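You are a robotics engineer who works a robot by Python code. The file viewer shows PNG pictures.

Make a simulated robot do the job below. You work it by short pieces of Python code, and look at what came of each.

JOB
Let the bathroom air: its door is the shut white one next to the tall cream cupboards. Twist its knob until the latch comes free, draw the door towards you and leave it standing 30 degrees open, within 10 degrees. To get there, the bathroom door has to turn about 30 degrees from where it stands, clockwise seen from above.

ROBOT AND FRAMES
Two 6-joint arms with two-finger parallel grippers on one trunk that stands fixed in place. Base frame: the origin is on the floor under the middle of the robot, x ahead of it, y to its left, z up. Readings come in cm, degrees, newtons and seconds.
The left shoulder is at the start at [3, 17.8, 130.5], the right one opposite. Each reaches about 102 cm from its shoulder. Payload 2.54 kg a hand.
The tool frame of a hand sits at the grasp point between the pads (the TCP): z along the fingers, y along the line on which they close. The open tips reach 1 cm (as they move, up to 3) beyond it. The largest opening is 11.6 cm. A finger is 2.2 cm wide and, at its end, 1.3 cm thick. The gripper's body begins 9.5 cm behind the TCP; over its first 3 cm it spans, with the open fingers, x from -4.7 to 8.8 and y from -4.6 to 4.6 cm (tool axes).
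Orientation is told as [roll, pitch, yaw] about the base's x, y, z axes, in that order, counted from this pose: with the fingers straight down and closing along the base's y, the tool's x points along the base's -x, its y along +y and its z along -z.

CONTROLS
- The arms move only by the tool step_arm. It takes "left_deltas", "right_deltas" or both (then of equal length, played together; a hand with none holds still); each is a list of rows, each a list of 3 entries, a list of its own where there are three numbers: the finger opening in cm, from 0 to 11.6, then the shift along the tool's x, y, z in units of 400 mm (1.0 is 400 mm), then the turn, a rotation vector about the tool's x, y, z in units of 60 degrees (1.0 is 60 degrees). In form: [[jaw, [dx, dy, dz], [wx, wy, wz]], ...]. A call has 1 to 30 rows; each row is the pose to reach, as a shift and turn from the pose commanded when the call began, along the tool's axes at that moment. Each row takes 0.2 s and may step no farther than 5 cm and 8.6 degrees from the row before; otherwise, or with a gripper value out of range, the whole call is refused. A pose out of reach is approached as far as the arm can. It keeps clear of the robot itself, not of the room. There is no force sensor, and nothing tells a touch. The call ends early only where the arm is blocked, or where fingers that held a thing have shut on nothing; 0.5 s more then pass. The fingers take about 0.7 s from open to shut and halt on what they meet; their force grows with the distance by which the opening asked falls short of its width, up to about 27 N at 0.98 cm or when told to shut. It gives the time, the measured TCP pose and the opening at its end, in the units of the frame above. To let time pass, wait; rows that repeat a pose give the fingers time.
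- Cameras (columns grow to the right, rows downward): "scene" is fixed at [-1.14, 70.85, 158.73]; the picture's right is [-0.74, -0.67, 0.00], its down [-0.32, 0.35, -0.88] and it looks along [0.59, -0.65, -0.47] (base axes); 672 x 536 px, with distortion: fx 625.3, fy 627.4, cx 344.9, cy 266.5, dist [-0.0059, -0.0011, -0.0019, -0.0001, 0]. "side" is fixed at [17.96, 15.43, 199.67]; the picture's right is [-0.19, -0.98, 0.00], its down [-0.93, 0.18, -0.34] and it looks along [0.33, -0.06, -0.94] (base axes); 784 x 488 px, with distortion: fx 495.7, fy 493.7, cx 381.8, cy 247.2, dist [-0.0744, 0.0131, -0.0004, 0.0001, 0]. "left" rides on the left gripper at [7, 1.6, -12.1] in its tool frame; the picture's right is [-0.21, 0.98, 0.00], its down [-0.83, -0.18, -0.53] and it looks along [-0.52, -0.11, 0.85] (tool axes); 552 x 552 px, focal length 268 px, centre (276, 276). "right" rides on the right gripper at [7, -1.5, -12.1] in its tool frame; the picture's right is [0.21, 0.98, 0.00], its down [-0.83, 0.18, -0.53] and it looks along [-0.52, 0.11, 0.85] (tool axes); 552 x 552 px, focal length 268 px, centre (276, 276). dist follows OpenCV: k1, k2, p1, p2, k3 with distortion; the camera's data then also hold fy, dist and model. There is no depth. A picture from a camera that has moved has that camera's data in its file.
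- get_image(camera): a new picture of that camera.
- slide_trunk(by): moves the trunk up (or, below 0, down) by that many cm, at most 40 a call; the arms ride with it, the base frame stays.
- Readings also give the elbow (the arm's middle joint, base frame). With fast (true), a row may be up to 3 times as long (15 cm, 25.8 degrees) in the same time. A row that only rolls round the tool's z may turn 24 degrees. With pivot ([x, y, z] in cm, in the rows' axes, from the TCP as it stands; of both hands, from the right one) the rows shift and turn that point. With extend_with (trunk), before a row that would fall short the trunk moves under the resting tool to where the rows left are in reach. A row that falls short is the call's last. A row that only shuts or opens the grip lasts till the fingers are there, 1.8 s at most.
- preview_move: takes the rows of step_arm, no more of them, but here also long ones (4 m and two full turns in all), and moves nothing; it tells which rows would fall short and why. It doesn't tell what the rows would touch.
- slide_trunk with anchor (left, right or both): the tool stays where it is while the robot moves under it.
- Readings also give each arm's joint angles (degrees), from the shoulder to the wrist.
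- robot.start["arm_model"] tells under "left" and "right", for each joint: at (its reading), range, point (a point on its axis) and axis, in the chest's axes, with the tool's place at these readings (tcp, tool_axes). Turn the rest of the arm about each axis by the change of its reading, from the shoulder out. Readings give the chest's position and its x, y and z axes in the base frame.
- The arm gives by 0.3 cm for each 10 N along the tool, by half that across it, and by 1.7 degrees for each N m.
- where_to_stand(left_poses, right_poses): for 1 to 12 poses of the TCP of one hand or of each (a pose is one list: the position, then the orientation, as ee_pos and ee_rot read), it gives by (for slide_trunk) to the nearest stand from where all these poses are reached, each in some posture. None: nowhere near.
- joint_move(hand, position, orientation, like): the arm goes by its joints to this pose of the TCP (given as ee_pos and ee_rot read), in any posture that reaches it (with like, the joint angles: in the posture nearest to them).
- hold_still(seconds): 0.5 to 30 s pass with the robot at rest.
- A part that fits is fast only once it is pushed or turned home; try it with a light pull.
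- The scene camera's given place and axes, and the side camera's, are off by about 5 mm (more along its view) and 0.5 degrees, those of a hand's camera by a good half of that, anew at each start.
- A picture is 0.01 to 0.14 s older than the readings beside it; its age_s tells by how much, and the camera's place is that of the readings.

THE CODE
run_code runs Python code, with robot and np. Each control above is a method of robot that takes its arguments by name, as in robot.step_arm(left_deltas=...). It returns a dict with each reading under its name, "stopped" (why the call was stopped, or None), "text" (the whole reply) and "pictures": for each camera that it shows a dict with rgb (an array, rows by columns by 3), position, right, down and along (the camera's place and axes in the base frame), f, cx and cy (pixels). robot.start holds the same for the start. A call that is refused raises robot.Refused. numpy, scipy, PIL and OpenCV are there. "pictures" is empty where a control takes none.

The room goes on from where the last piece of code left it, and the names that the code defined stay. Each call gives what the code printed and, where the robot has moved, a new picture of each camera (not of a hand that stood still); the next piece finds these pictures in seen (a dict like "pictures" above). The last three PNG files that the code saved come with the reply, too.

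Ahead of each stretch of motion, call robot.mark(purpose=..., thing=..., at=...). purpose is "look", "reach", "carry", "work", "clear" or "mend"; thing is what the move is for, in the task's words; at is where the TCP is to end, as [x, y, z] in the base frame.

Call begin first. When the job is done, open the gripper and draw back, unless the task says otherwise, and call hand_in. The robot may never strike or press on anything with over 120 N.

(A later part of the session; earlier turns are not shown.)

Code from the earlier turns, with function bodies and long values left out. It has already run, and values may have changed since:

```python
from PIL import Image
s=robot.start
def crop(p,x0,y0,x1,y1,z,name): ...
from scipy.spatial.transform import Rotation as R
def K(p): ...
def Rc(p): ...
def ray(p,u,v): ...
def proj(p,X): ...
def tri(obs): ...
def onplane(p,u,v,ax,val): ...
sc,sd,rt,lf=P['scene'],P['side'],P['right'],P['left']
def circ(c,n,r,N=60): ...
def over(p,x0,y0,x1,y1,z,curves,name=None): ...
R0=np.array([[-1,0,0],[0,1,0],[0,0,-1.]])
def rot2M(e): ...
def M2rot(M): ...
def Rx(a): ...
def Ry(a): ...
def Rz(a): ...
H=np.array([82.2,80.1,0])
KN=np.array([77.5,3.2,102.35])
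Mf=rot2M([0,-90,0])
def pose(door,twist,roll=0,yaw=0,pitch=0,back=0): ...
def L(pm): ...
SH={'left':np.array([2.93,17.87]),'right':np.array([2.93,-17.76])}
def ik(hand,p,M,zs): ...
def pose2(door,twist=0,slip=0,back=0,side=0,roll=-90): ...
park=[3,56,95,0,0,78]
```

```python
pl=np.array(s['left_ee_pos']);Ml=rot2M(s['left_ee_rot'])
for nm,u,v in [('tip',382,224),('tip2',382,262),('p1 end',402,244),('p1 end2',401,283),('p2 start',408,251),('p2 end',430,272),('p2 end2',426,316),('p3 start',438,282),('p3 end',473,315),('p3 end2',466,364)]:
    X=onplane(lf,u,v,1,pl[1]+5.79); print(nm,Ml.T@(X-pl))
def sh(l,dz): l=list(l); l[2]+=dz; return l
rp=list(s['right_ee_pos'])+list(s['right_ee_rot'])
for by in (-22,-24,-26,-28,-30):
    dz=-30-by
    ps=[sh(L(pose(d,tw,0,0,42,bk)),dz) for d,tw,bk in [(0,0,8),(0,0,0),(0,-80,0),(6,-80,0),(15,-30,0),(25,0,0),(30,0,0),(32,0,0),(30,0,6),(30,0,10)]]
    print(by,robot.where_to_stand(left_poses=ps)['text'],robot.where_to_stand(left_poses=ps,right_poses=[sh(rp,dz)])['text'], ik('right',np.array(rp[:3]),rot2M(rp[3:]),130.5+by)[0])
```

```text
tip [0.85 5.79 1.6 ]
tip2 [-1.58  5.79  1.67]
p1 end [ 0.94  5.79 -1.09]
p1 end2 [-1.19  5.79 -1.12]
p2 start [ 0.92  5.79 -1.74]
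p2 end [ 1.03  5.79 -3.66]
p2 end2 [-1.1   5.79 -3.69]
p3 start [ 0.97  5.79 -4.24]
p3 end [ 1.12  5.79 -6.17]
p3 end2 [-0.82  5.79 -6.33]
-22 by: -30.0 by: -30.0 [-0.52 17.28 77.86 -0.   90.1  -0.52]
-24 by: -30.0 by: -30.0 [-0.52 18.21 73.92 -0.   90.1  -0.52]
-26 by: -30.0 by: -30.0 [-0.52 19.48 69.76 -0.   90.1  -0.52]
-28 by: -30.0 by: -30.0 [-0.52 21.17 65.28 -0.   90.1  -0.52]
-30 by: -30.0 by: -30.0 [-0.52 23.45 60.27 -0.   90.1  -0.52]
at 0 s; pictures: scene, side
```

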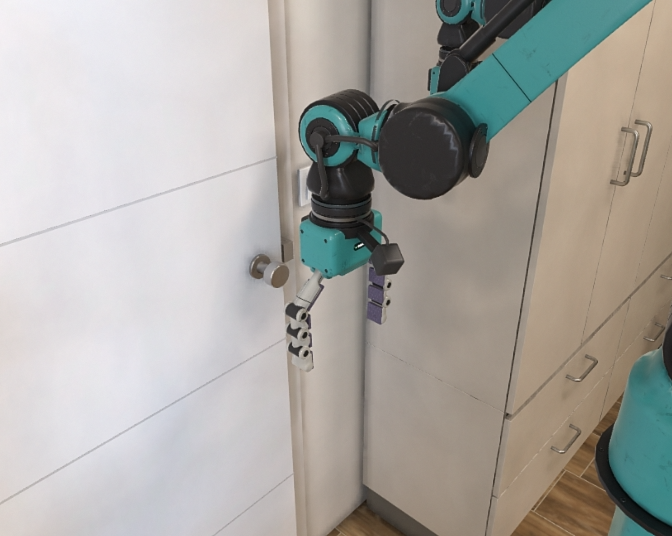

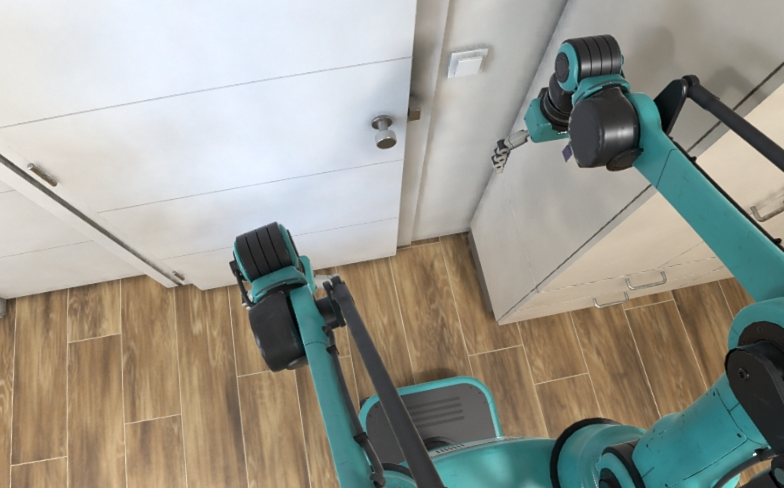

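```python
PITCH=42
pre=pose(0,0,0,0,PITCH,8)
robot.mark(purpose="reach",thing="bathroom door knob",at=[float(x) for x in KN])
r=robot.slide_trunk(by=-24,anchor="both")
print(r['text'])
last=r
def cur(r): return np.array(r['left_ee_pos'],float),rot2M(r['left_ee_rot'])
def rows(base,poses,jaws):
    p0,M0=base;out=[]
    if np.isscalar(jaws): jaws=[jaws]*len(poses)
    for (p,M),j in zip(poses,jaws):
        out.append([float(j),[float(x) for x in M0.T@(p-p0)/40],[float(x) for x in R.from_matrix(M0.T@M).as_rotvec(degrees=True)/60]])
    return out
def slerp(A,B,t): return A@R.from_rotvec(t*R.from_matrix(A.T@B).as_rotvec()).as_matrix()
def ease(n):
    v=np.minimum(1,np.minimum(np.arange(n)+0.7,n-np.arange(n)-0.3)/2.2); return np.cumsum(v)/v.sum()
c=cur(r)
mid=pre[0]-8*pre[1][:,2]
way=[((1-t)**2*c[0]+2*t*(1-t)*mid+t*t*pre[0]) for t in np.linspace(0,1,200)]
way=np.array(way);sl=np.r_[0,np.cumsum(np.linalg.norm(np.diff(way,axis=0),axis=1))];print(sl[-1])
path=[(np.array([np.interp(t*sl[-1],sl,way[:,k]) for k in range(3)]),slerp(c[1],pre[1],t)) for t in ease(12)]
rw=rows(c,path,np.linspace(11.6,9,12))
print(robot.preview_move(left_deltas=rw)['text'])
full=[pre,pose(0,0,0,0,PITCH)]+[pose(d,tw,0,0,PITCH) for d,tw in [(0,-30),(0,-60),(0,-85),(5,-85),(10,-50),(15,-20),(20,0),(25,0),(31,0)]]+[pose(31,0,0,0,PITCH,9)]
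print(robot.preview_move(left_deltas=rows(c,full,9))['text'])
```

```text
time_s: 4.2
left_ee_pos: [40.23, 25.99, 117.22]
left_ee_rot: [0.0, 0.1, 0.0]
left_grip_width: 11.58
left_joint angles: [12.3, -7.8, 0.0, 89.6, 0.0, 90.0, -12.4]
left_elbow: [-1.77, 16.47, 141.36]
right_ee_pos: [55.32, -18.2, 124.67]
right_ee_rot: [0.0, 0.1, 0.0]
right_grip_width: 11.6
right_joint angles: [0.5, 17.6, 0.0, 73.8, 0.0, 90.0, -0.4]
right_elbow: [14.0, -17.66, 140.4]
trunk travel left (down, up): [-11.3, 42.7]
chest position: [0.21, -0.01, 106.5]
chest axes: [[1.0, 0.0, -0.0023], [0.0, 1.0, -0.0002], [0.0023, 0.0002, 1.0]]
40.55352818219733
every row is in reach
every row is in reach
at 4 s; pictures: scene, side
```

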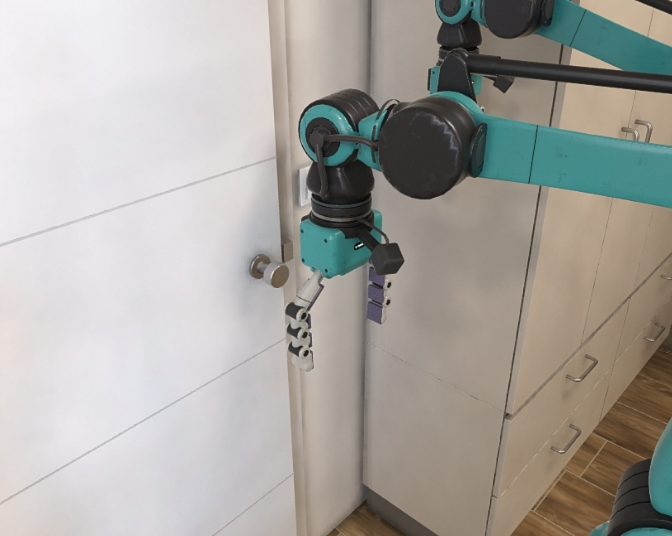

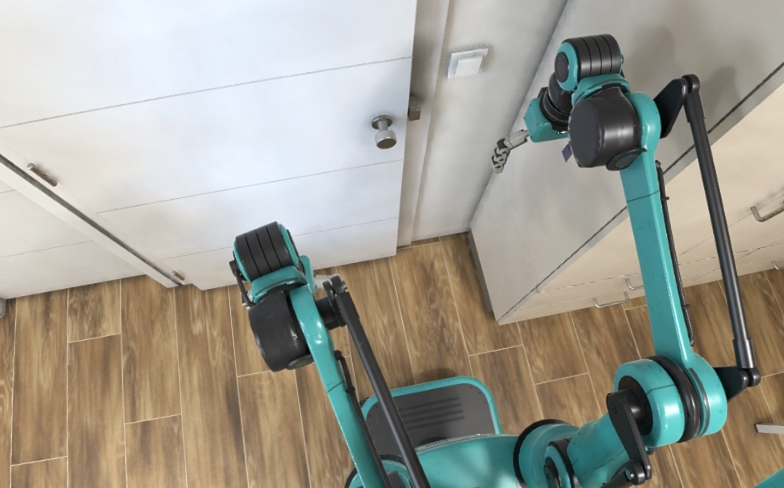

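```python
r=robot.step_arm(left_deltas=rw); print(r['text']); print(pre[0],M2rot(pre[1])); last=r
```

```text
time_s: 7.8
left_ee_pos: [71.63, 3.18, 107.89]
left_ee_rot: [0.0, -48.1, -0.1]
left_grip_width: 8.95
left_joint angles: [-16.2, 21.8, 0.0, 117.3, -17.4, 44.2, 23.6]
left_elbow: [15.51, 14.09, 139.42]
right_ee_pos: [55.31, -18.27, 124.62]
right_ee_rot: [0.0, 0.1, 0.0]
right_grip_width: 11.6
right_joint angles: [0.5, 17.4, 0.0, 73.8, 0.0, 89.9, -0.4]
right_elbow: [13.78, -18.04, 140.32]
left joints allow a turn about the tool's z of: [190.0, -150.0]
trunk travel left (down, up): [-11.3, 42.7]
chest position: [0.31, -0.15, 106.44]
chest axes: [[1.0, 0.0, -0.0029], [0.0, 1.0, 0.0004], [0.0029, -0.0004, 1.0]]
[ 71.55   3.2  107.7 ] [  0. -48.   0.]
at 8 s; pictures: scene, left, side
```

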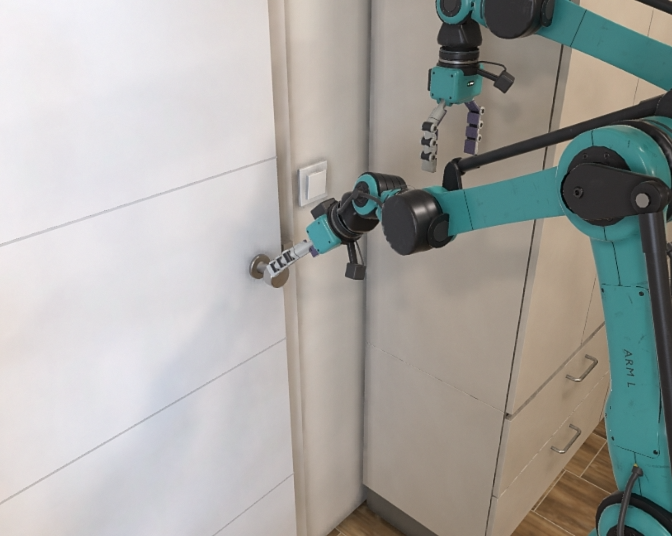

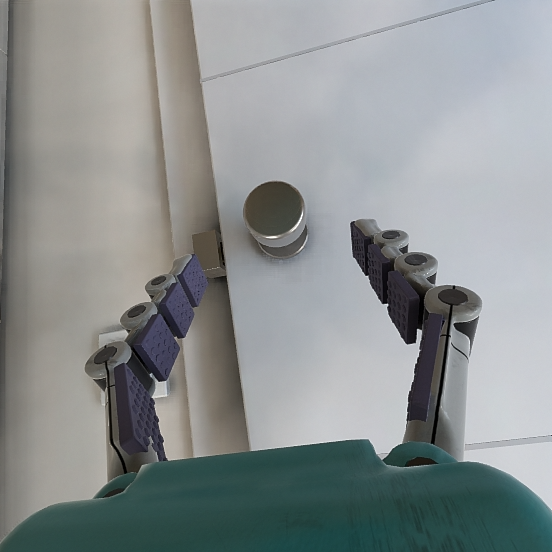

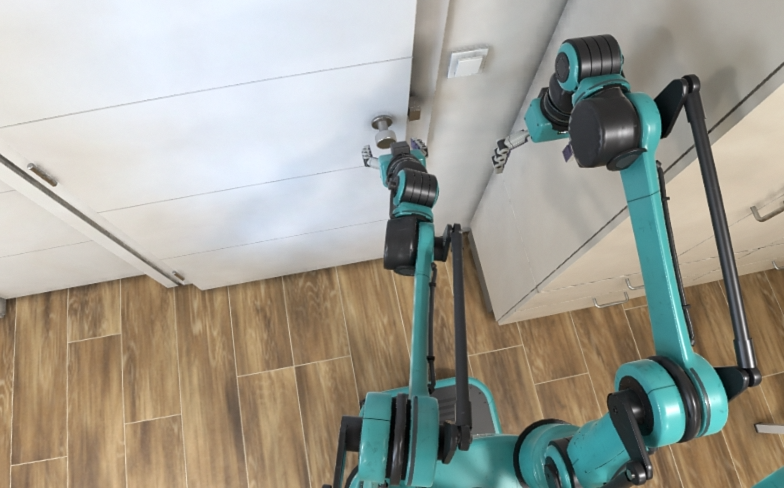

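```python
l1=seen['left']; print({k:v for k,v in l1.items() if k!='rgb'})
cs=[circ([76.5,3.2,102.35],[1,0,0],2.3),circ([78.6,3.2,102.35],[1,0,0],2.3),circ([82.3,3.2,102.35],[1,0,0],2.55)]
over(l1,185,165,325,295,8,cs,'c1.png')
r1=robot.get_image(camera='right')['pictures']['right']
Image.fromarray(r1['rgb']).resize((1104,1104),Image.BICUBIC).save('c2.png')
```

```text
{'position': array([ 57.83,   4.66, 110.72]), 'right': array([0.14, 0.98, 0.16]), 'down': array([ 0.15, -0.18,  0.97]), 'along': array([ 0.98, -0.12, -0.18]), 'f': 267.5, 'cx': 276.0, 'cy': 276.0, 'age_s': 0.043}
at 8 s; pictures: c1.png, c2.png
```

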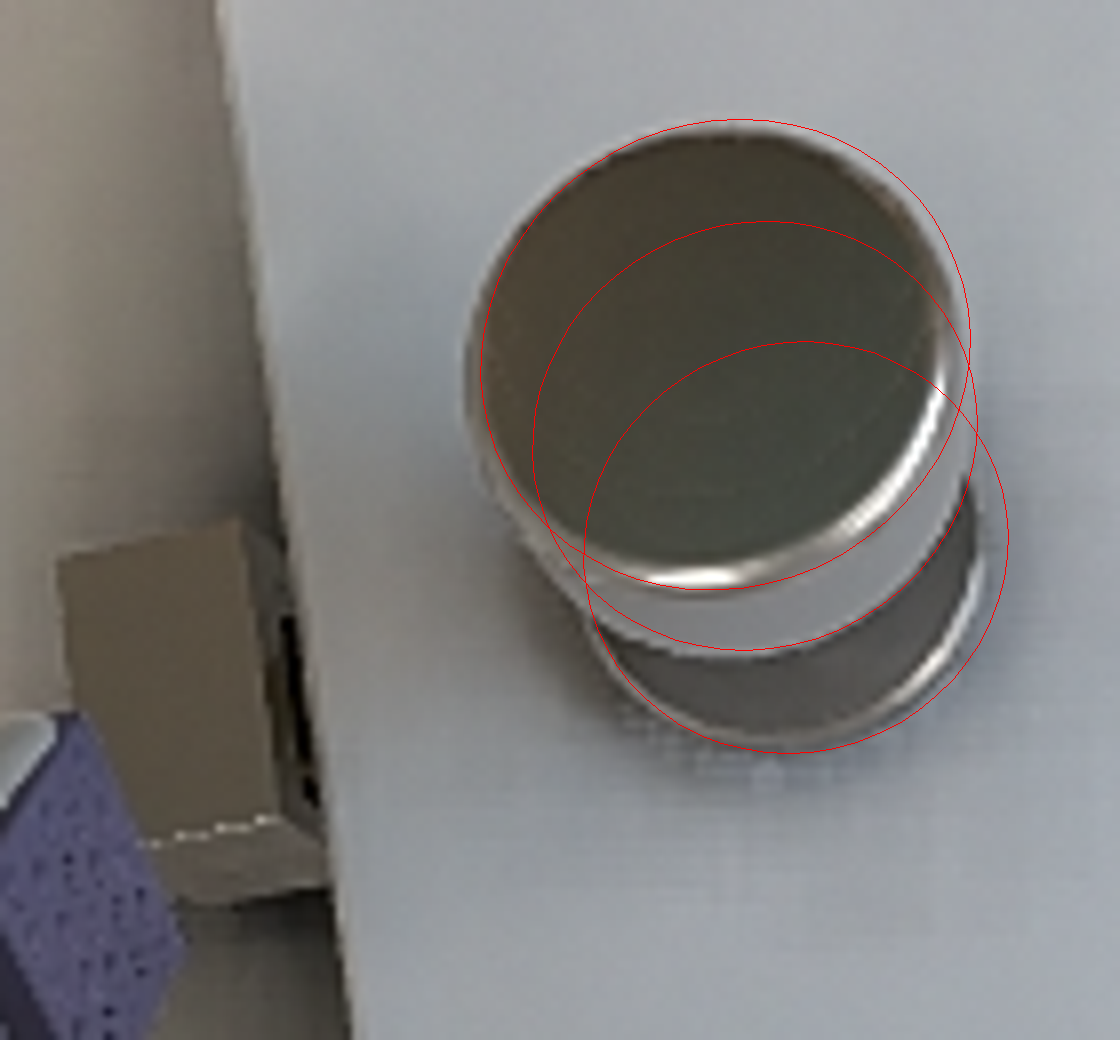

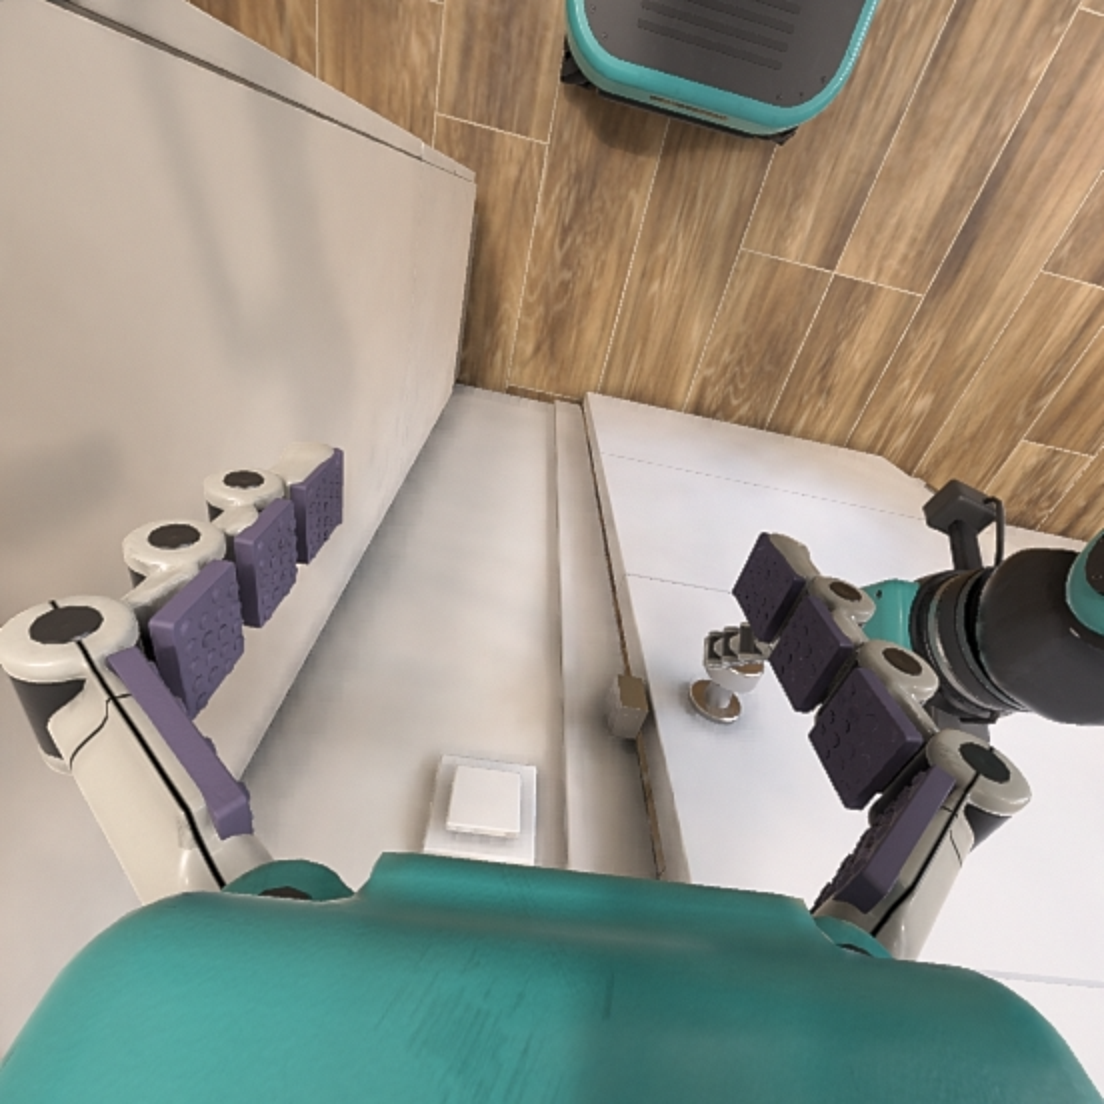

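```python
print(tri([(l1,274.0,209.6),(sd,386.6,143.3),(rt,369.5,328.2),(lf,196.2,421.5)]))
print(tri([(l1,274.0,209.6),(lf,196.2,421.5)]))
pl,Ml=cur(last)
for nm,u,v,sg in [('tip',350,221,1),('tip2',353,256,1),('p1 end',364,239,1),('p1 end2',366,276,1),('tipR',195,254,-1),('tipR2',208,284,-1),('endR',182,276,-1),('endR2',197,308,-1)]:
    X=onplane(l1,u,v,1,pl[1]+sg*4.475); print(nm,Ml.T@(X-pl))
crop(l1,140,190,440,370,4,'c1.png')
```

```text
(array([ 76.41,   3.14, 102.46]), [array([0.4, 0.3]), array([ 0.2, -0. ]), array([-0., -0.]), array([ 0.1, -0.2])])
(array([ 76.49,   3.1 , 102.42]), [array([-0.1,  0.3]), array([ 0. , -0.1])])
tip [0.68 4.48 2.78]
tip2 [-1.63  4.48  2.67]
p1 end [ 0.9   4.47 -0.21]
p1 end2 [-1.25  4.48 -0.26]
tipR [ 1.27 -4.47  1.19]
tipR2 [-0.82 -4.47  1.2 ]
endR [ 1.32 -4.48 -1.2 ]
endR2 [-0.68 -4.48 -1.24]
at 8 s; pictures: c1.png
```

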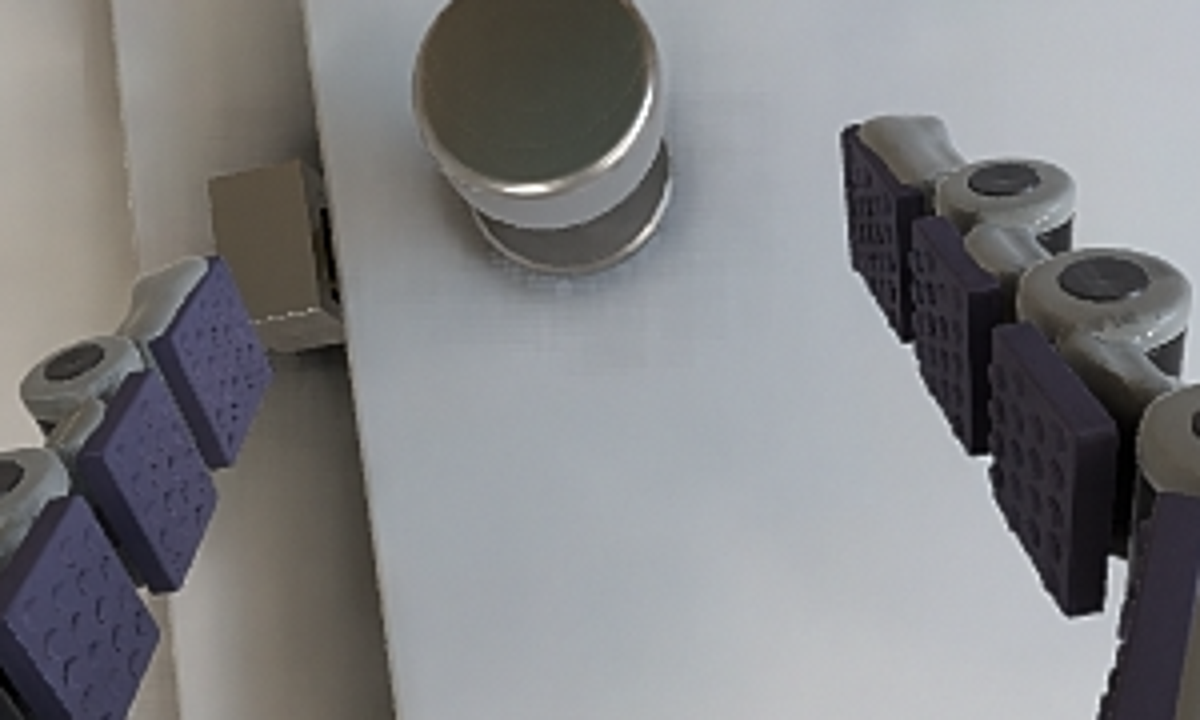

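```python
KN=np.array([77.55,3.18,102.42]); BK=0.6
def G(d,tw,bk=BK): return pose(d,tw,0,0,PITCH,bk)
g=G(0,0);c=cur(last)
ts=[0.25,0.6,0.87,1.0]
path=[(c[0]+t*(g[0]-c[0]),slerp(c[1],g[1],t)) for t in ts]+[g]
robot.mark(purpose="reach",thing="bathroom door knob",at=[float(x) for x in g[0]])
r=robot.step_arm(left_deltas=rows(c,path,[8.6,8.1,7.6,7.2,0])); print(r['text']); print(g[0]); last=r; cmd=g
```

```text
time_s: 10.0
left_ee_pos: [76.96, 3.3, 102.71]
left_ee_rot: [0.2, -47.8, -0.1]
left_grip_width: 4.73
left_joint angles: [-14.8, 33.1, 0.0, 120.9, -16.1, 44.1, 21.6]
left_elbow: [21.78, 12.64, 136.16]
right_ee_pos: [55.33, -18.26, 124.62]
right_ee_rot: [0.0, 0.1, 0.0]
right_grip_width: 11.6
right_joint angles: [0.5, 17.3, 0.0, 73.8, 0.0, 89.9, -0.4]
right_elbow: [13.49, -18.12, 140.43]
left joints allow a turn about the tool's z of: [190.0, -150.0]
trunk travel left (down, up): [-11.3, 42.7]
chest position: [0.35, -0.14, 106.44]
chest axes: [[1.0, 0.0, -0.0033], [0.0, 1.0, 0.0003], [0.0033, -0.0003, 1.0]]
[ 77.1    3.18 102.82]
at 10 s; pictures: scene, left, side
```

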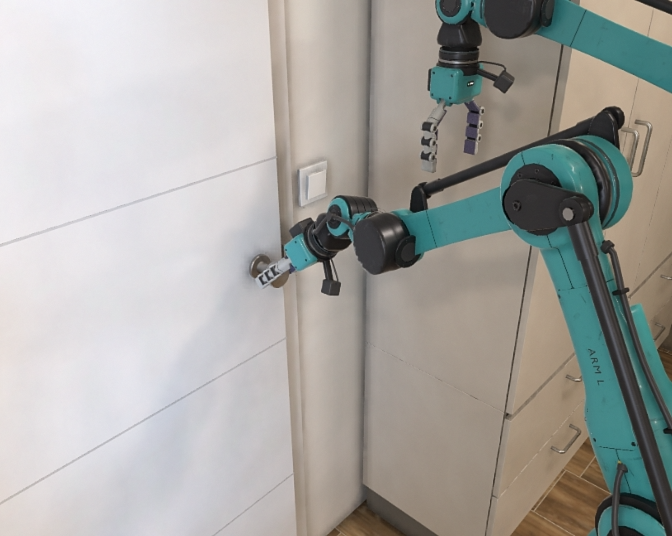

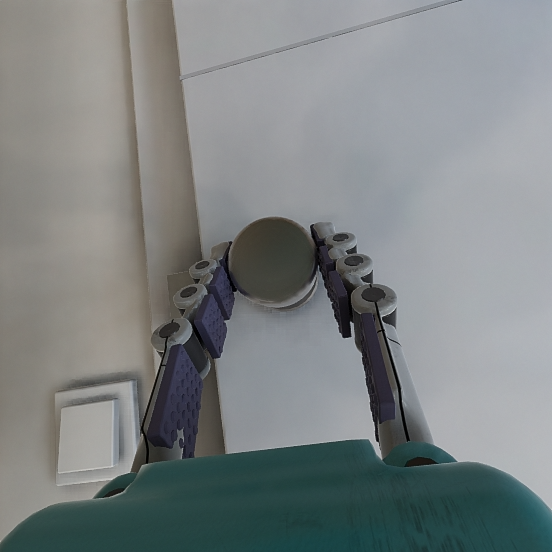

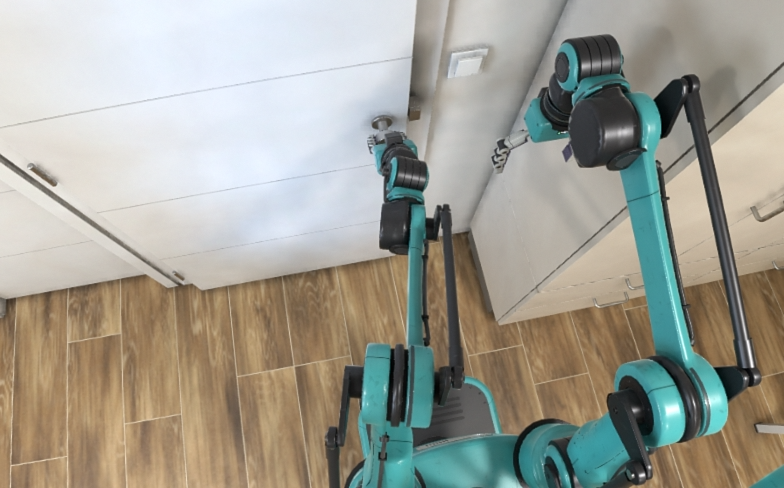

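```python
l2=seen['left']
cs=[circ([76.5,3.18,102.42],[1,0,0],2.3),circ([78.6,3.18,102.42],[1,0,0],2.3)]
over(l2,160,190,400,370,5,cs,'c1.png')
def avg(cam,n=6):
    ps=[robot.get_image(camera=cam)['pictures'][cam] for _ in range(n)]
    q=dict(ps[0]);q['rgb']=np.mean([p['rgb'] for p in ps],0).round().astype(np.uint8);return q
r2=avg('right',3); s2=seen['side']
crop(r2,295,310,395,390,10,'c2.png')
crop(s2,350,85,450,185,10,'c3.png')
```

```text
at 10 s; pictures: c1.png, c2.png, c3.png
```

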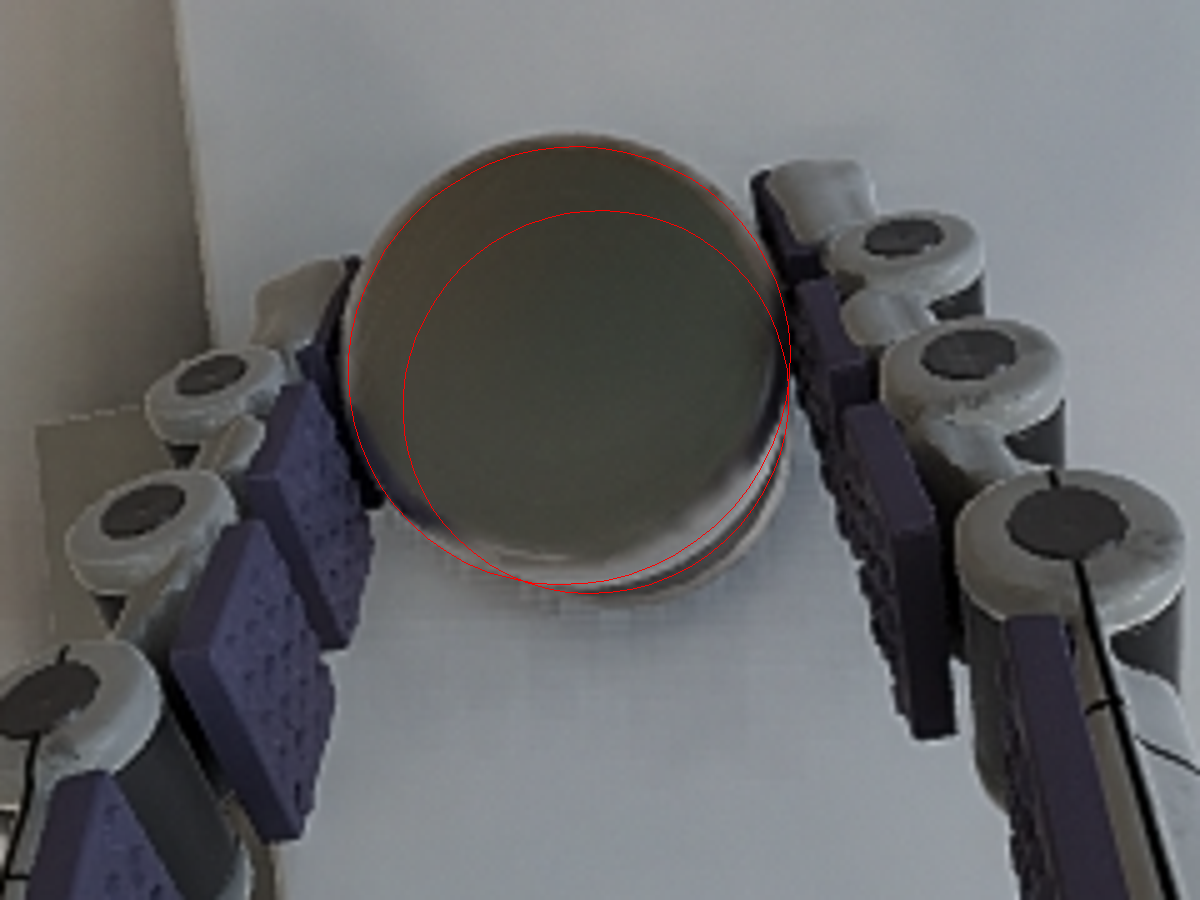

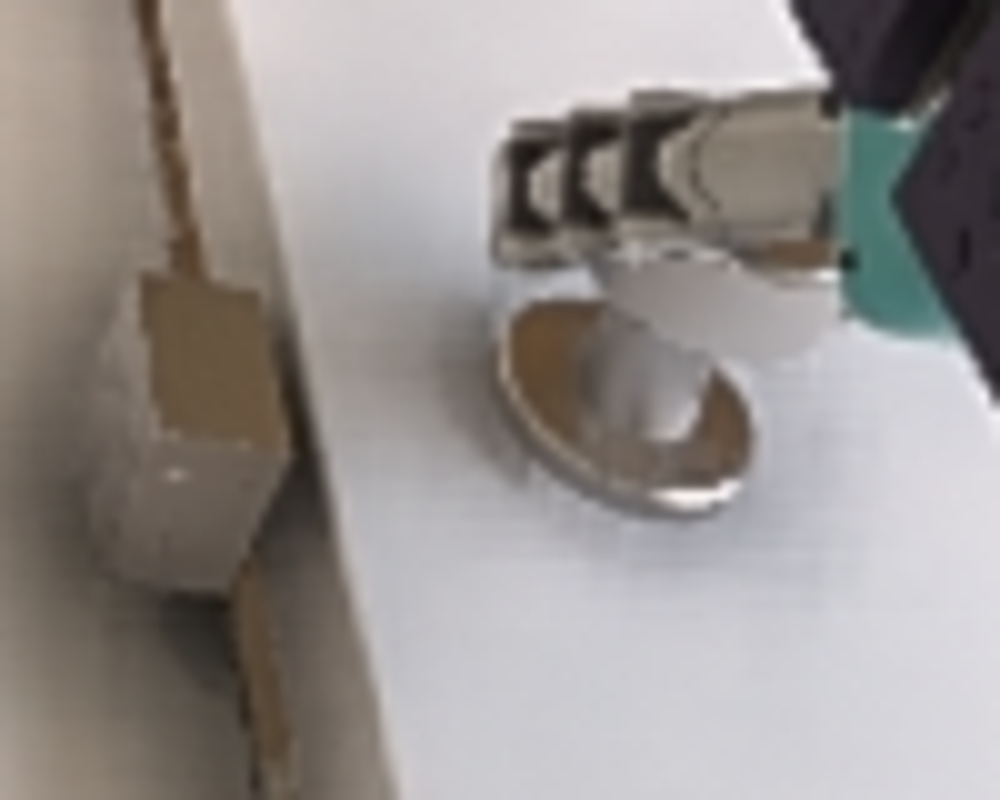

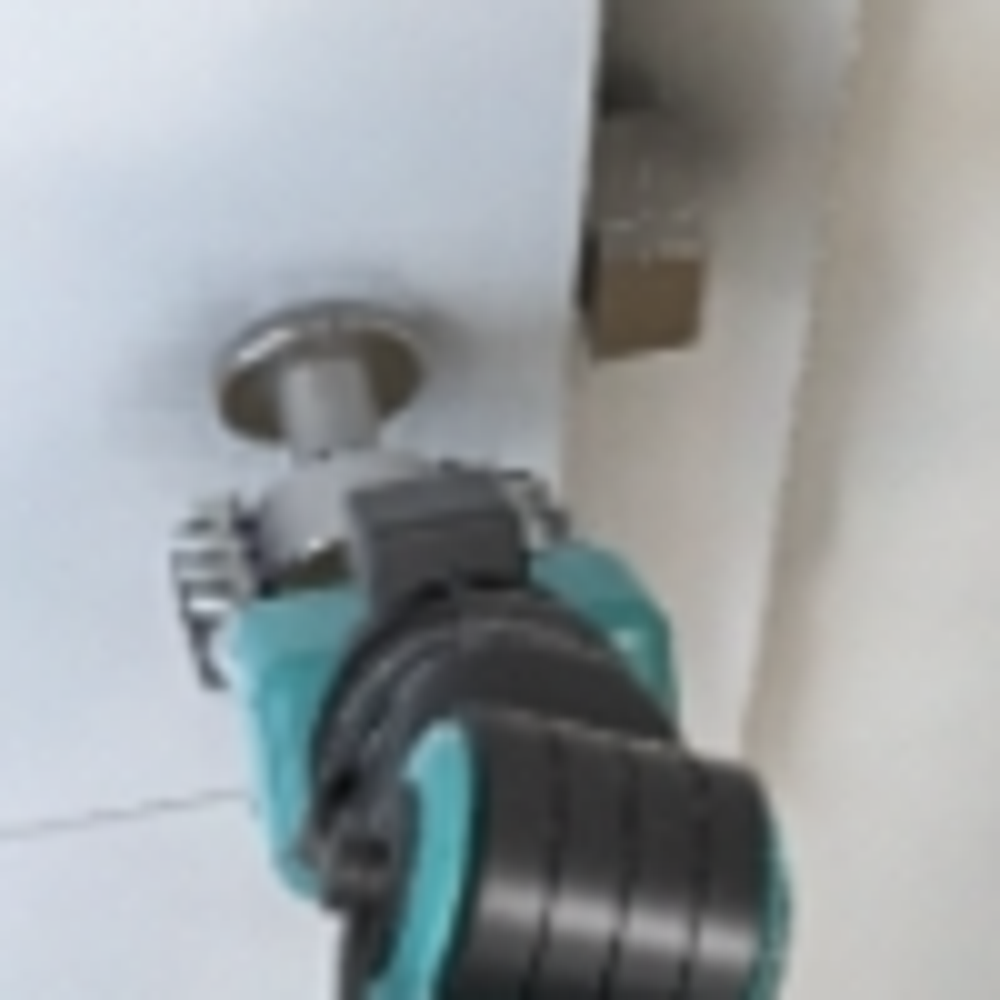

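```python
def err(r,pm):
    p,M=cur(r); return 'dp',p-pm[0],'drot(base)',R.from_matrix(M@pm[1].T).as_rotvec(degrees=True)
print(err(last,cmd))
TW=-55
path=[G(0,TW*t) for t in ease(10)]
robot.mark(purpose="work",thing="bathroom door knob",at=[float(x) for x in path[-1][0]])
r=robot.step_arm(left_deltas=rows(cmd,path,0)); print(r['text'],r['stopped']); last=r; cmd=path[-1]
print(err(r,cmd))
r3=avg('right',3); crop(r3,295,310,395,390,10,'c2.png')
s3=avg('side',2); crop(s3,350,85,450,185,10,'c3.png')
```

```text
('dp', array([-0.14,  0.12, -0.11]), 'drot(base)', array([0.13, 0.2 , 0.05]))
time_s: 12.4
left_ee_pos: [77.18, 3.82, 102.5]
left_ee_rot: [-64.1, -25.9, 42.2]
left_grip_width: 4.73
left_joint angles: [-0.9, 37.3, 0.0, 132.9, 53.2, 40.8, 0.9]
left_elbow: [24.45, 17.44, 134.75]
right_ee_pos: [55.31, -18.25, 124.62]
right_ee_rot: [-0.1, 0.1, 0.0]
right_grip_width: 11.6
right_joint angles: [0.5, 17.2, 0.0, 73.8, 0.0, 89.9, -0.5]
right_elbow: [13.49, -18.12, 140.43]
left joints allow a turn about the tool's z of: [170.0, -170.0]
trunk travel left (down, up): [-11.3, 42.7]
chest position: [0.4, 0.08, 106.44]
chest axes: [[1.0, 0.0, -0.004], [0.0, 1.0, -0.001], [0.004, 0.001, 1.0]] None
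('dp', array([ 0.08,  0.31, -0.15]), 'drot(base)', array([ 0.98, -0.01,  0.25]))
at 12 s; pictures: scene, left, side, c2.png, c3.png
```

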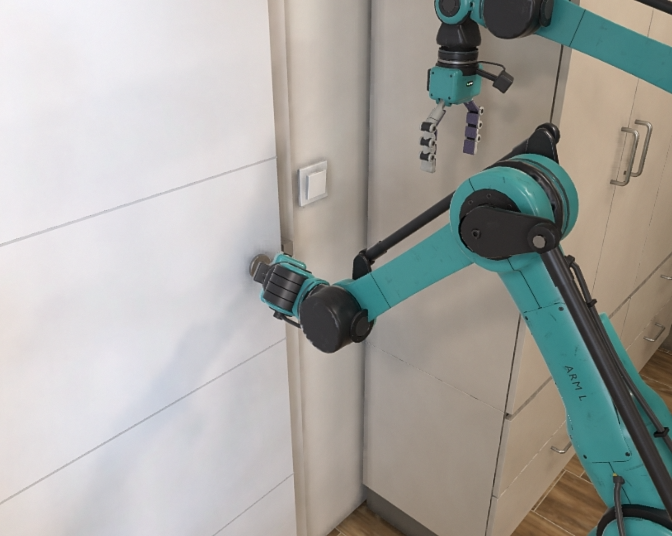

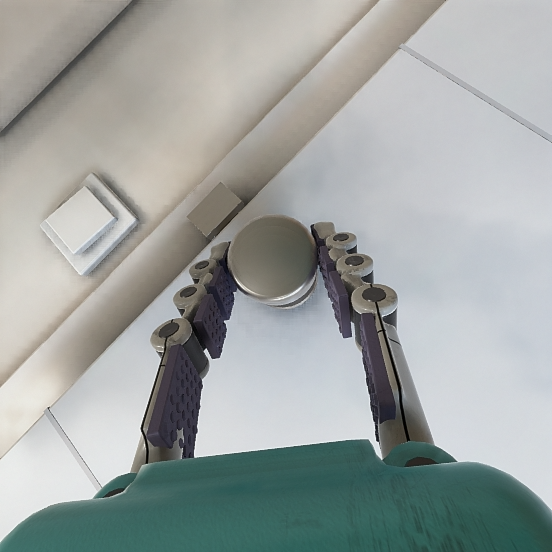

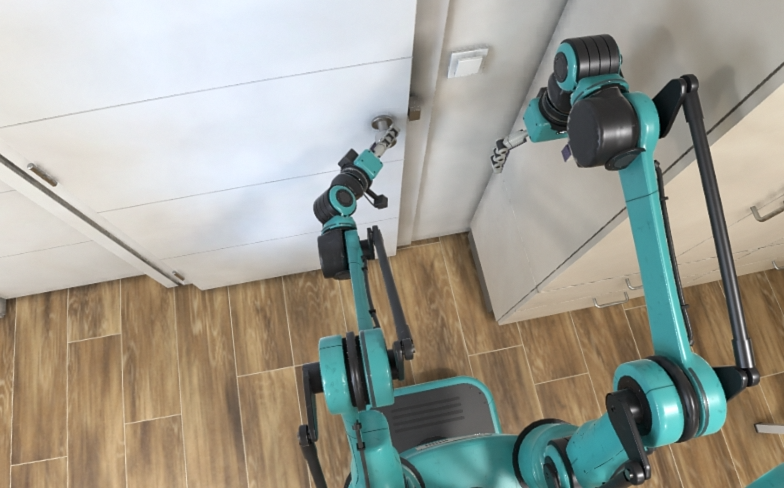

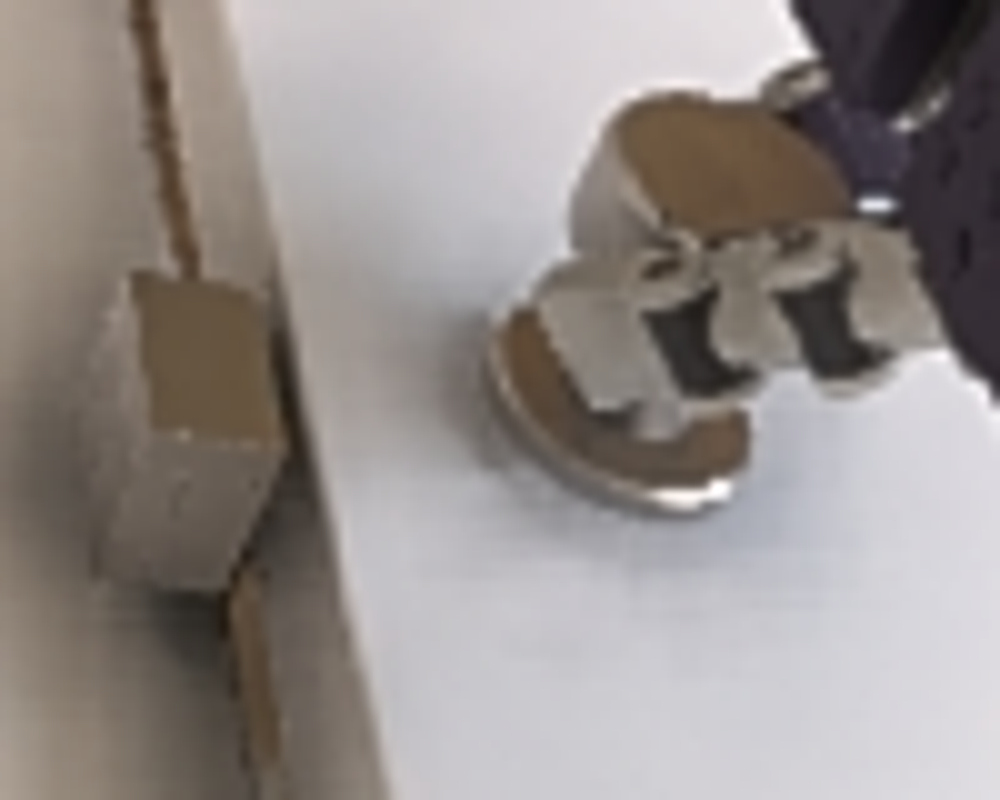

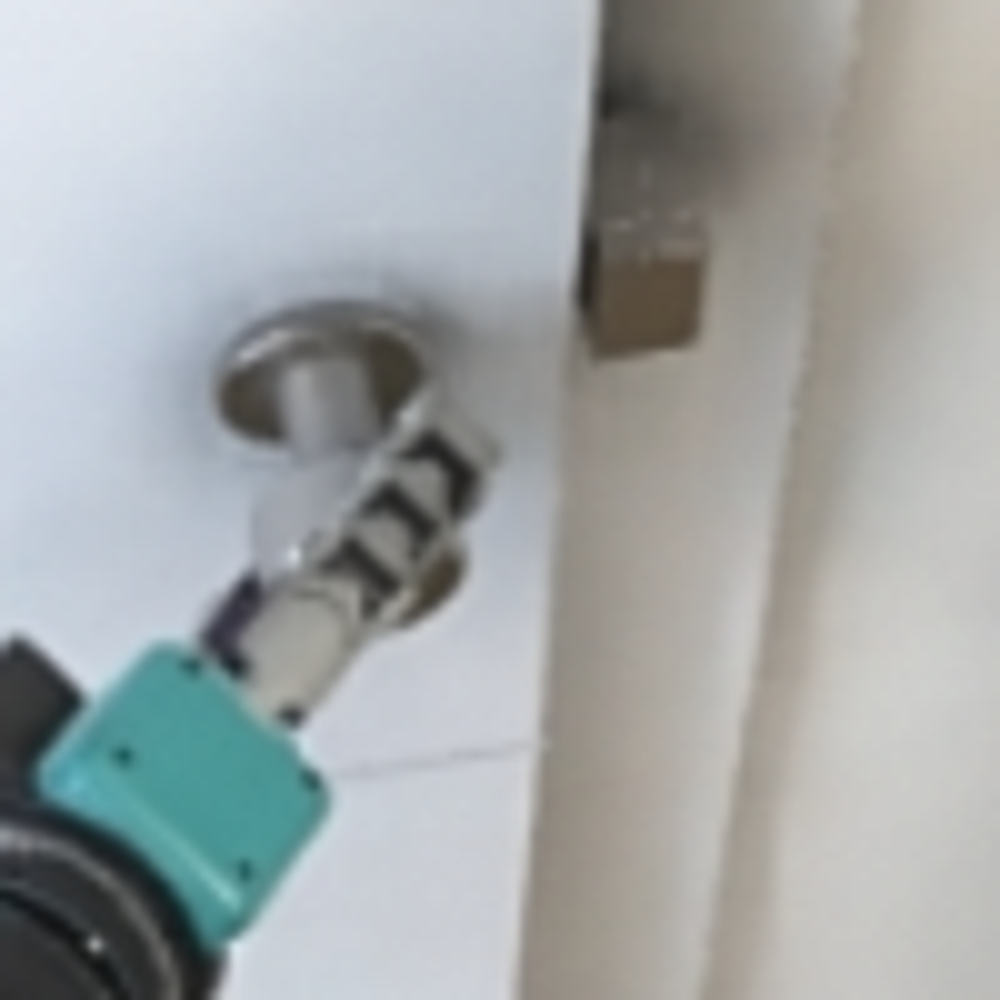

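```python
l3=seen['left']
def cg(p,x0,y0,x1,y1,z,g=0.6):
    a=(255*(p['rgb']/255.)**g).astype(np.uint8)
    return Image.fromarray(a).crop((x0,y0,x1,y1)).resize(((x1-x0)*z,(y1-y0)*z),Image.LANCZOS)
W=Image.new('RGB',(1200,1200))
W.paste(cg(r2,300,335,340,375,15),(0,0));W.paste(cg(r3,300,335,340,375,15),(600,0))
W.paste(cg(l1,180,218,255,293,8),(0,600));W.paste(cg(l3,180,172,255,247,8),(600,600))
W.save('c1.png')
```

```text
at 12 s; pictures: c1.png
```

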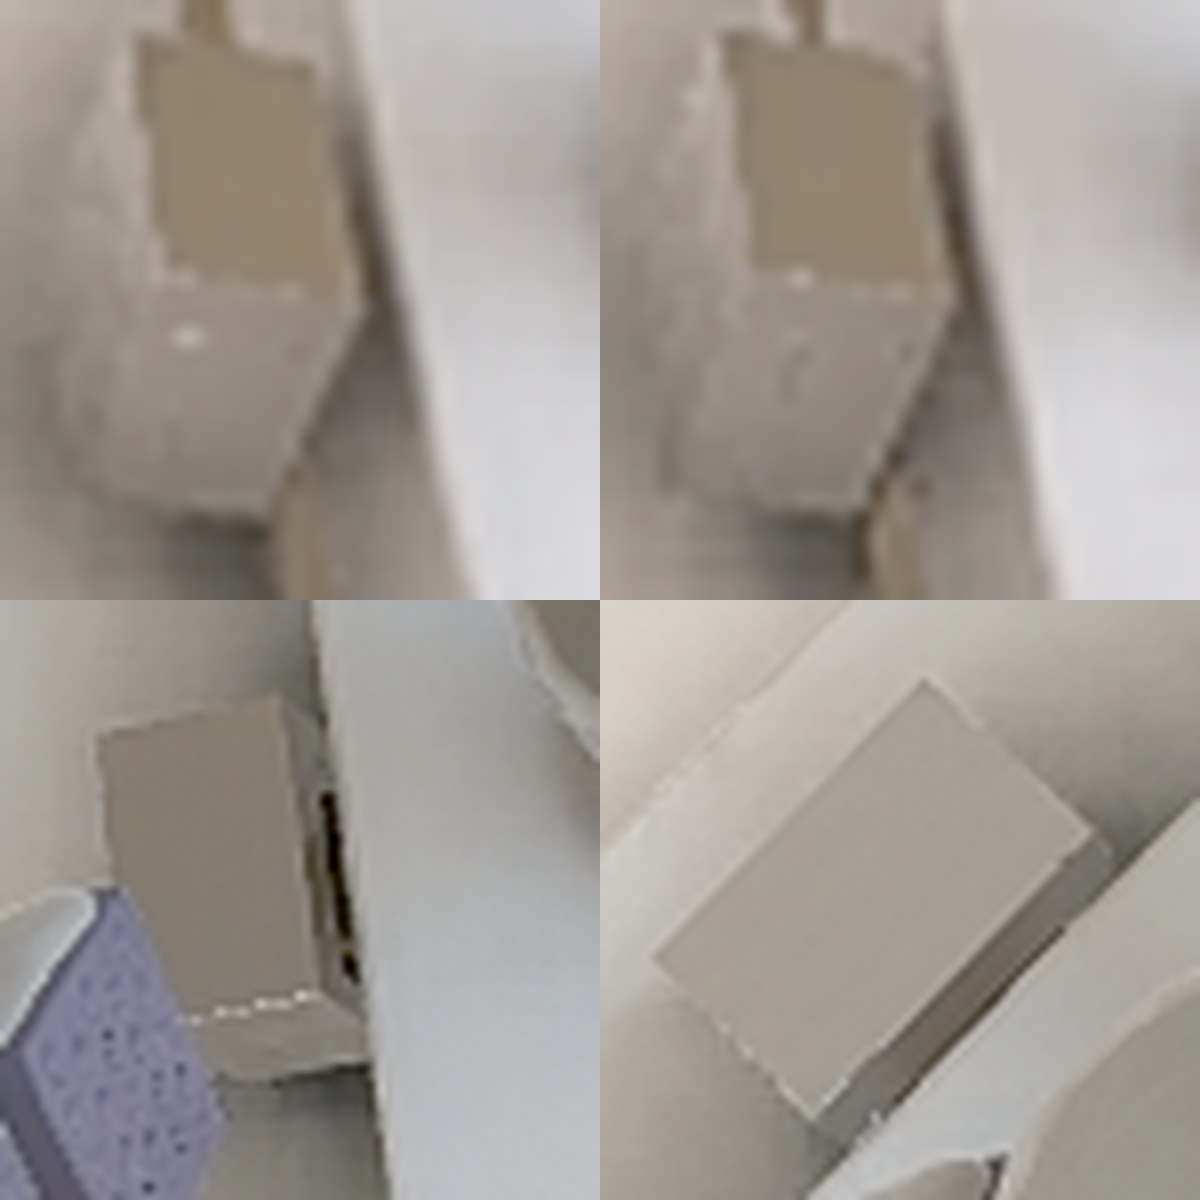

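```python
path=[G(0.3,TW),G(0.6,TW)]
robot.mark(purpose="work",thing="bathroom door",at=[float(x) for x in path[-1][0]])
prev=last
r=robot.step_arm(left_deltas=rows(cmd,path,0)); print(r['text'],r['stopped']); last=r; cmd=path[-1]
print(err(r,cmd), cur(r)[0]-cur(prev)[0])
r4=avg('right',2); s4=avg('side',2); l4=avg('left',1)
W=Image.new('RGB',(1200,1200))
W.paste(cg(r3,300,315,375,390,8,1),(0,0));W.paste(cg(r4,300,315,375,390,8,1),(600,0))
W.paste(cg(l3,180,172,330,322,4,1),(0,600));W.paste(cg(l4,180,172,330,322,4,1),(600,600))
W.save('c1.png')
```

```text
time_s: 13.0
left_ee_pos: [76.91, 3.9, 102.45]
left_ee_rot: [-64.1, -25.8, 42.1]
left_grip_width: 4.73
left_joint angles: [-0.7, 36.9, 0.0, 133.1, 53.8, 41.2, 0.4]
left_elbow: [24.24, 17.76, 134.94]
right_ee_pos: [55.51, -18.04, 124.7]
right_ee_rot: [0.0, 0.2, 0.0]
right_grip_width: 11.6
right_joint angles: [0.5, 17.1, 0.0, 73.8, 0.0, 89.9, -0.4]
right_elbow: [13.51, -17.95, 140.28]
left joints allow a turn about the tool's z of: [170.0, -170.0]
trunk travel left (down, up): [-11.3, 42.7]
chest position: [0.6, 0.01, 106.57]
chest axes: [[1.0, -0.0002, -0.0055], [0.0002, 1.0, -0.0006], [0.0055, 0.0006, 1.0]] None
('dp', array([ 0.61,  0.33, -0.2 ]), 'drot(base)', array([0.92, 0.06, 0.75])) [-0.27  0.08 -0.05]
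at 13 s; pictures: scene, side, c1.png
```

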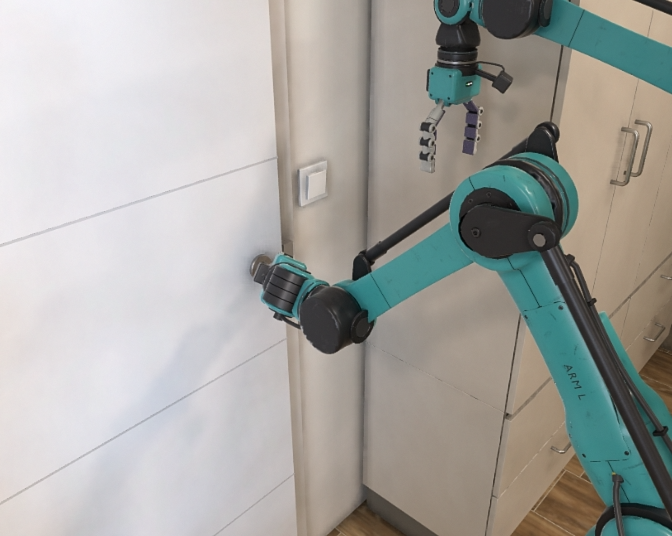

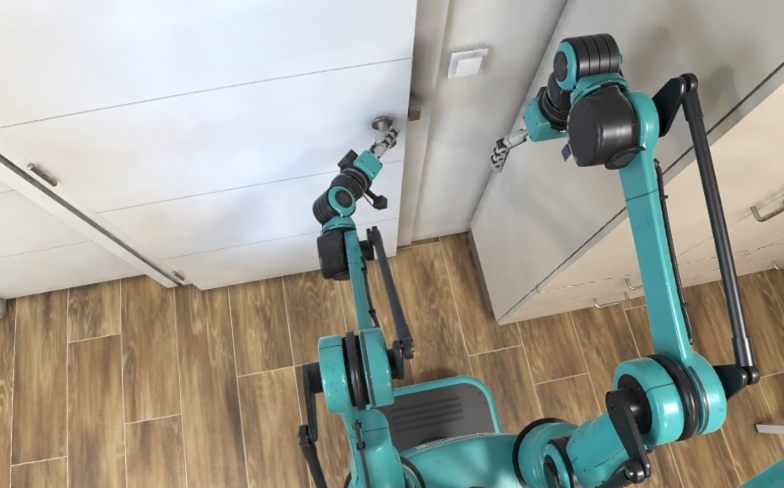

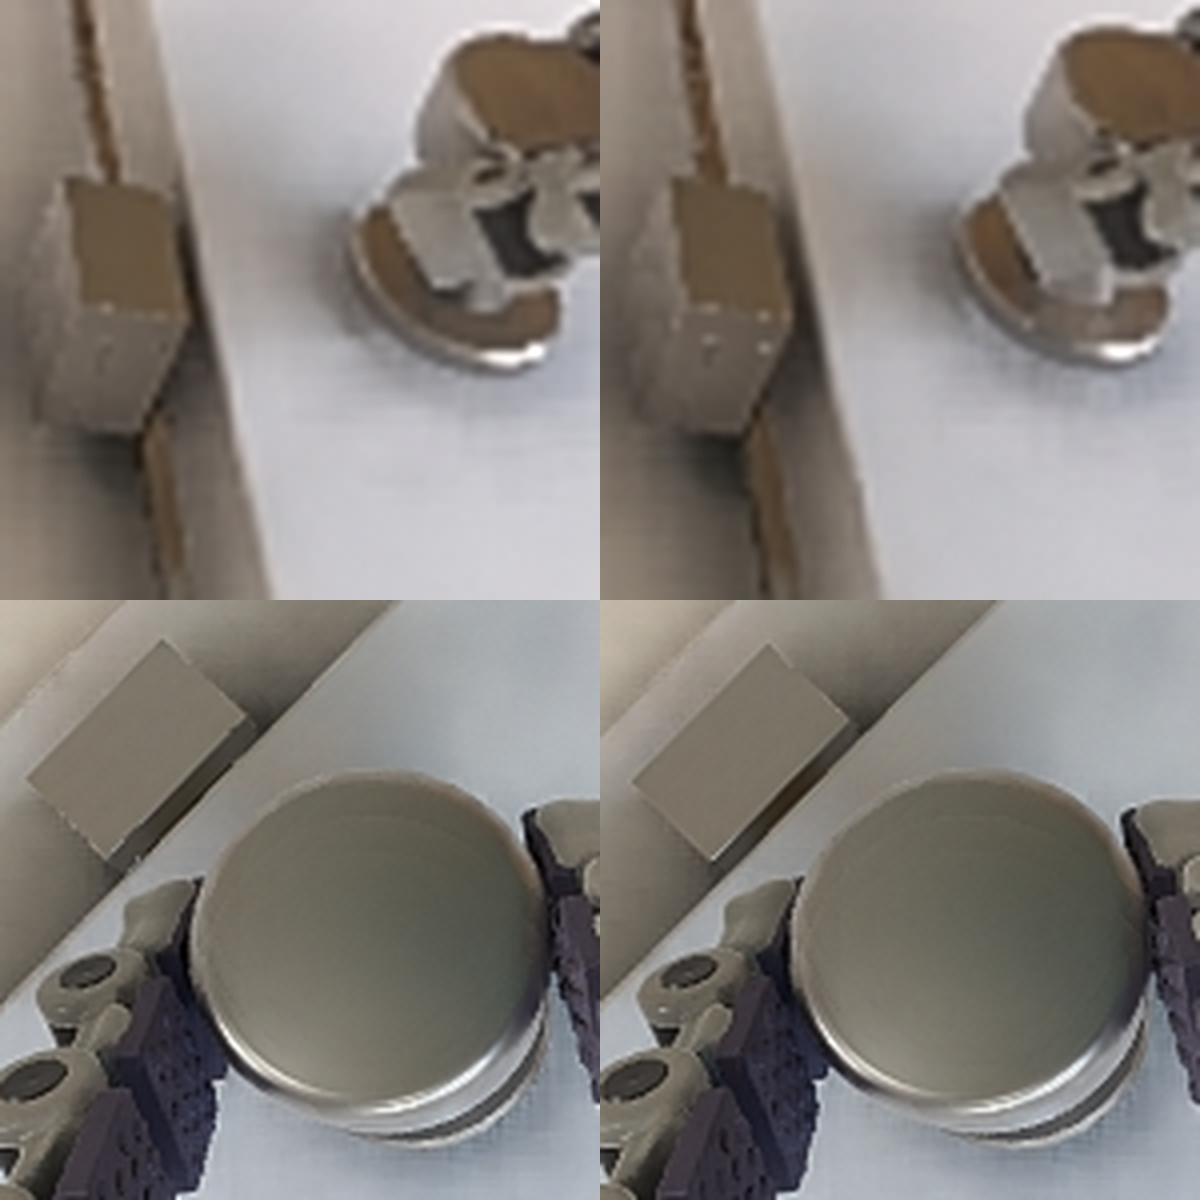

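```python
path=[G(0.15,-56),G(0.1,-62),G(0.1,-69),G(0.1,-76),G(0.1,-80)];TW=-80
robot.mark(purpose="work",thing="bathroom door knob",at=[float(x) for x in path[-1][0]])
prev=last
r=robot.step_arm(left_deltas=rows(cmd,path,0)); print(r['text'],r['stopped']); last=r; cmd=path[-1]
print(err(r,cmd), cur(r)[0]-cur(prev)[0])
r5=avg('right',2); l5=avg('left',1)
W=Image.new('RGB',(1200,1200))
W.paste(cg(r4,300,315,375,390,8,1),(0,0));W.paste(cg(r5,300,315,375,390,8,1),(600,0))
W.paste(cg(l4,180,152,330,302,4,1),(0,600));W.paste(cg(l5,180,152,330,302,4,1),(600,600))
W.save('c1.png')
```

```text
time_s: 14.5
left_ee_pos: [76.9, 4.12, 102.17]
left_ee_rot: [-82.6, -8.1, 47.6]
left_grip_width: 4.66
left_joint angles: [2.3, 45.3, 0.0, 142.1, 79.7, 44.0, -0.8]
left_elbow: [27.95, 18.98, 131.54]
right_ee_pos: [55.36, -18.17, 124.62]
right_ee_rot: [-0.1, 0.1, 0.0]
right_grip_width: 11.6
right_joint angles: [0.5, 17.1, 0.0, 73.8, 0.0, 89.9, -0.4]
right_elbow: [13.51, -17.95, 140.28]
left joints allow a turn about the tool's z of: [170.0, -170.0]
trunk travel left (down, up): [-11.3, 42.7]
chest position: [0.64, 0.02, 106.44]
chest axes: [[1.0, -0.0002, -0.0047], [0.0001, 1.0, -0.0008], [0.0047, 0.0008, 1.0]] None
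('dp', array([-0.07,  0.54, -0.32]), 'drot(base)', array([0.95, 0.03, 0.23])) [-0.01  0.22 -0.28]
at 14 s; pictures: scene, left, side, c1.png
```

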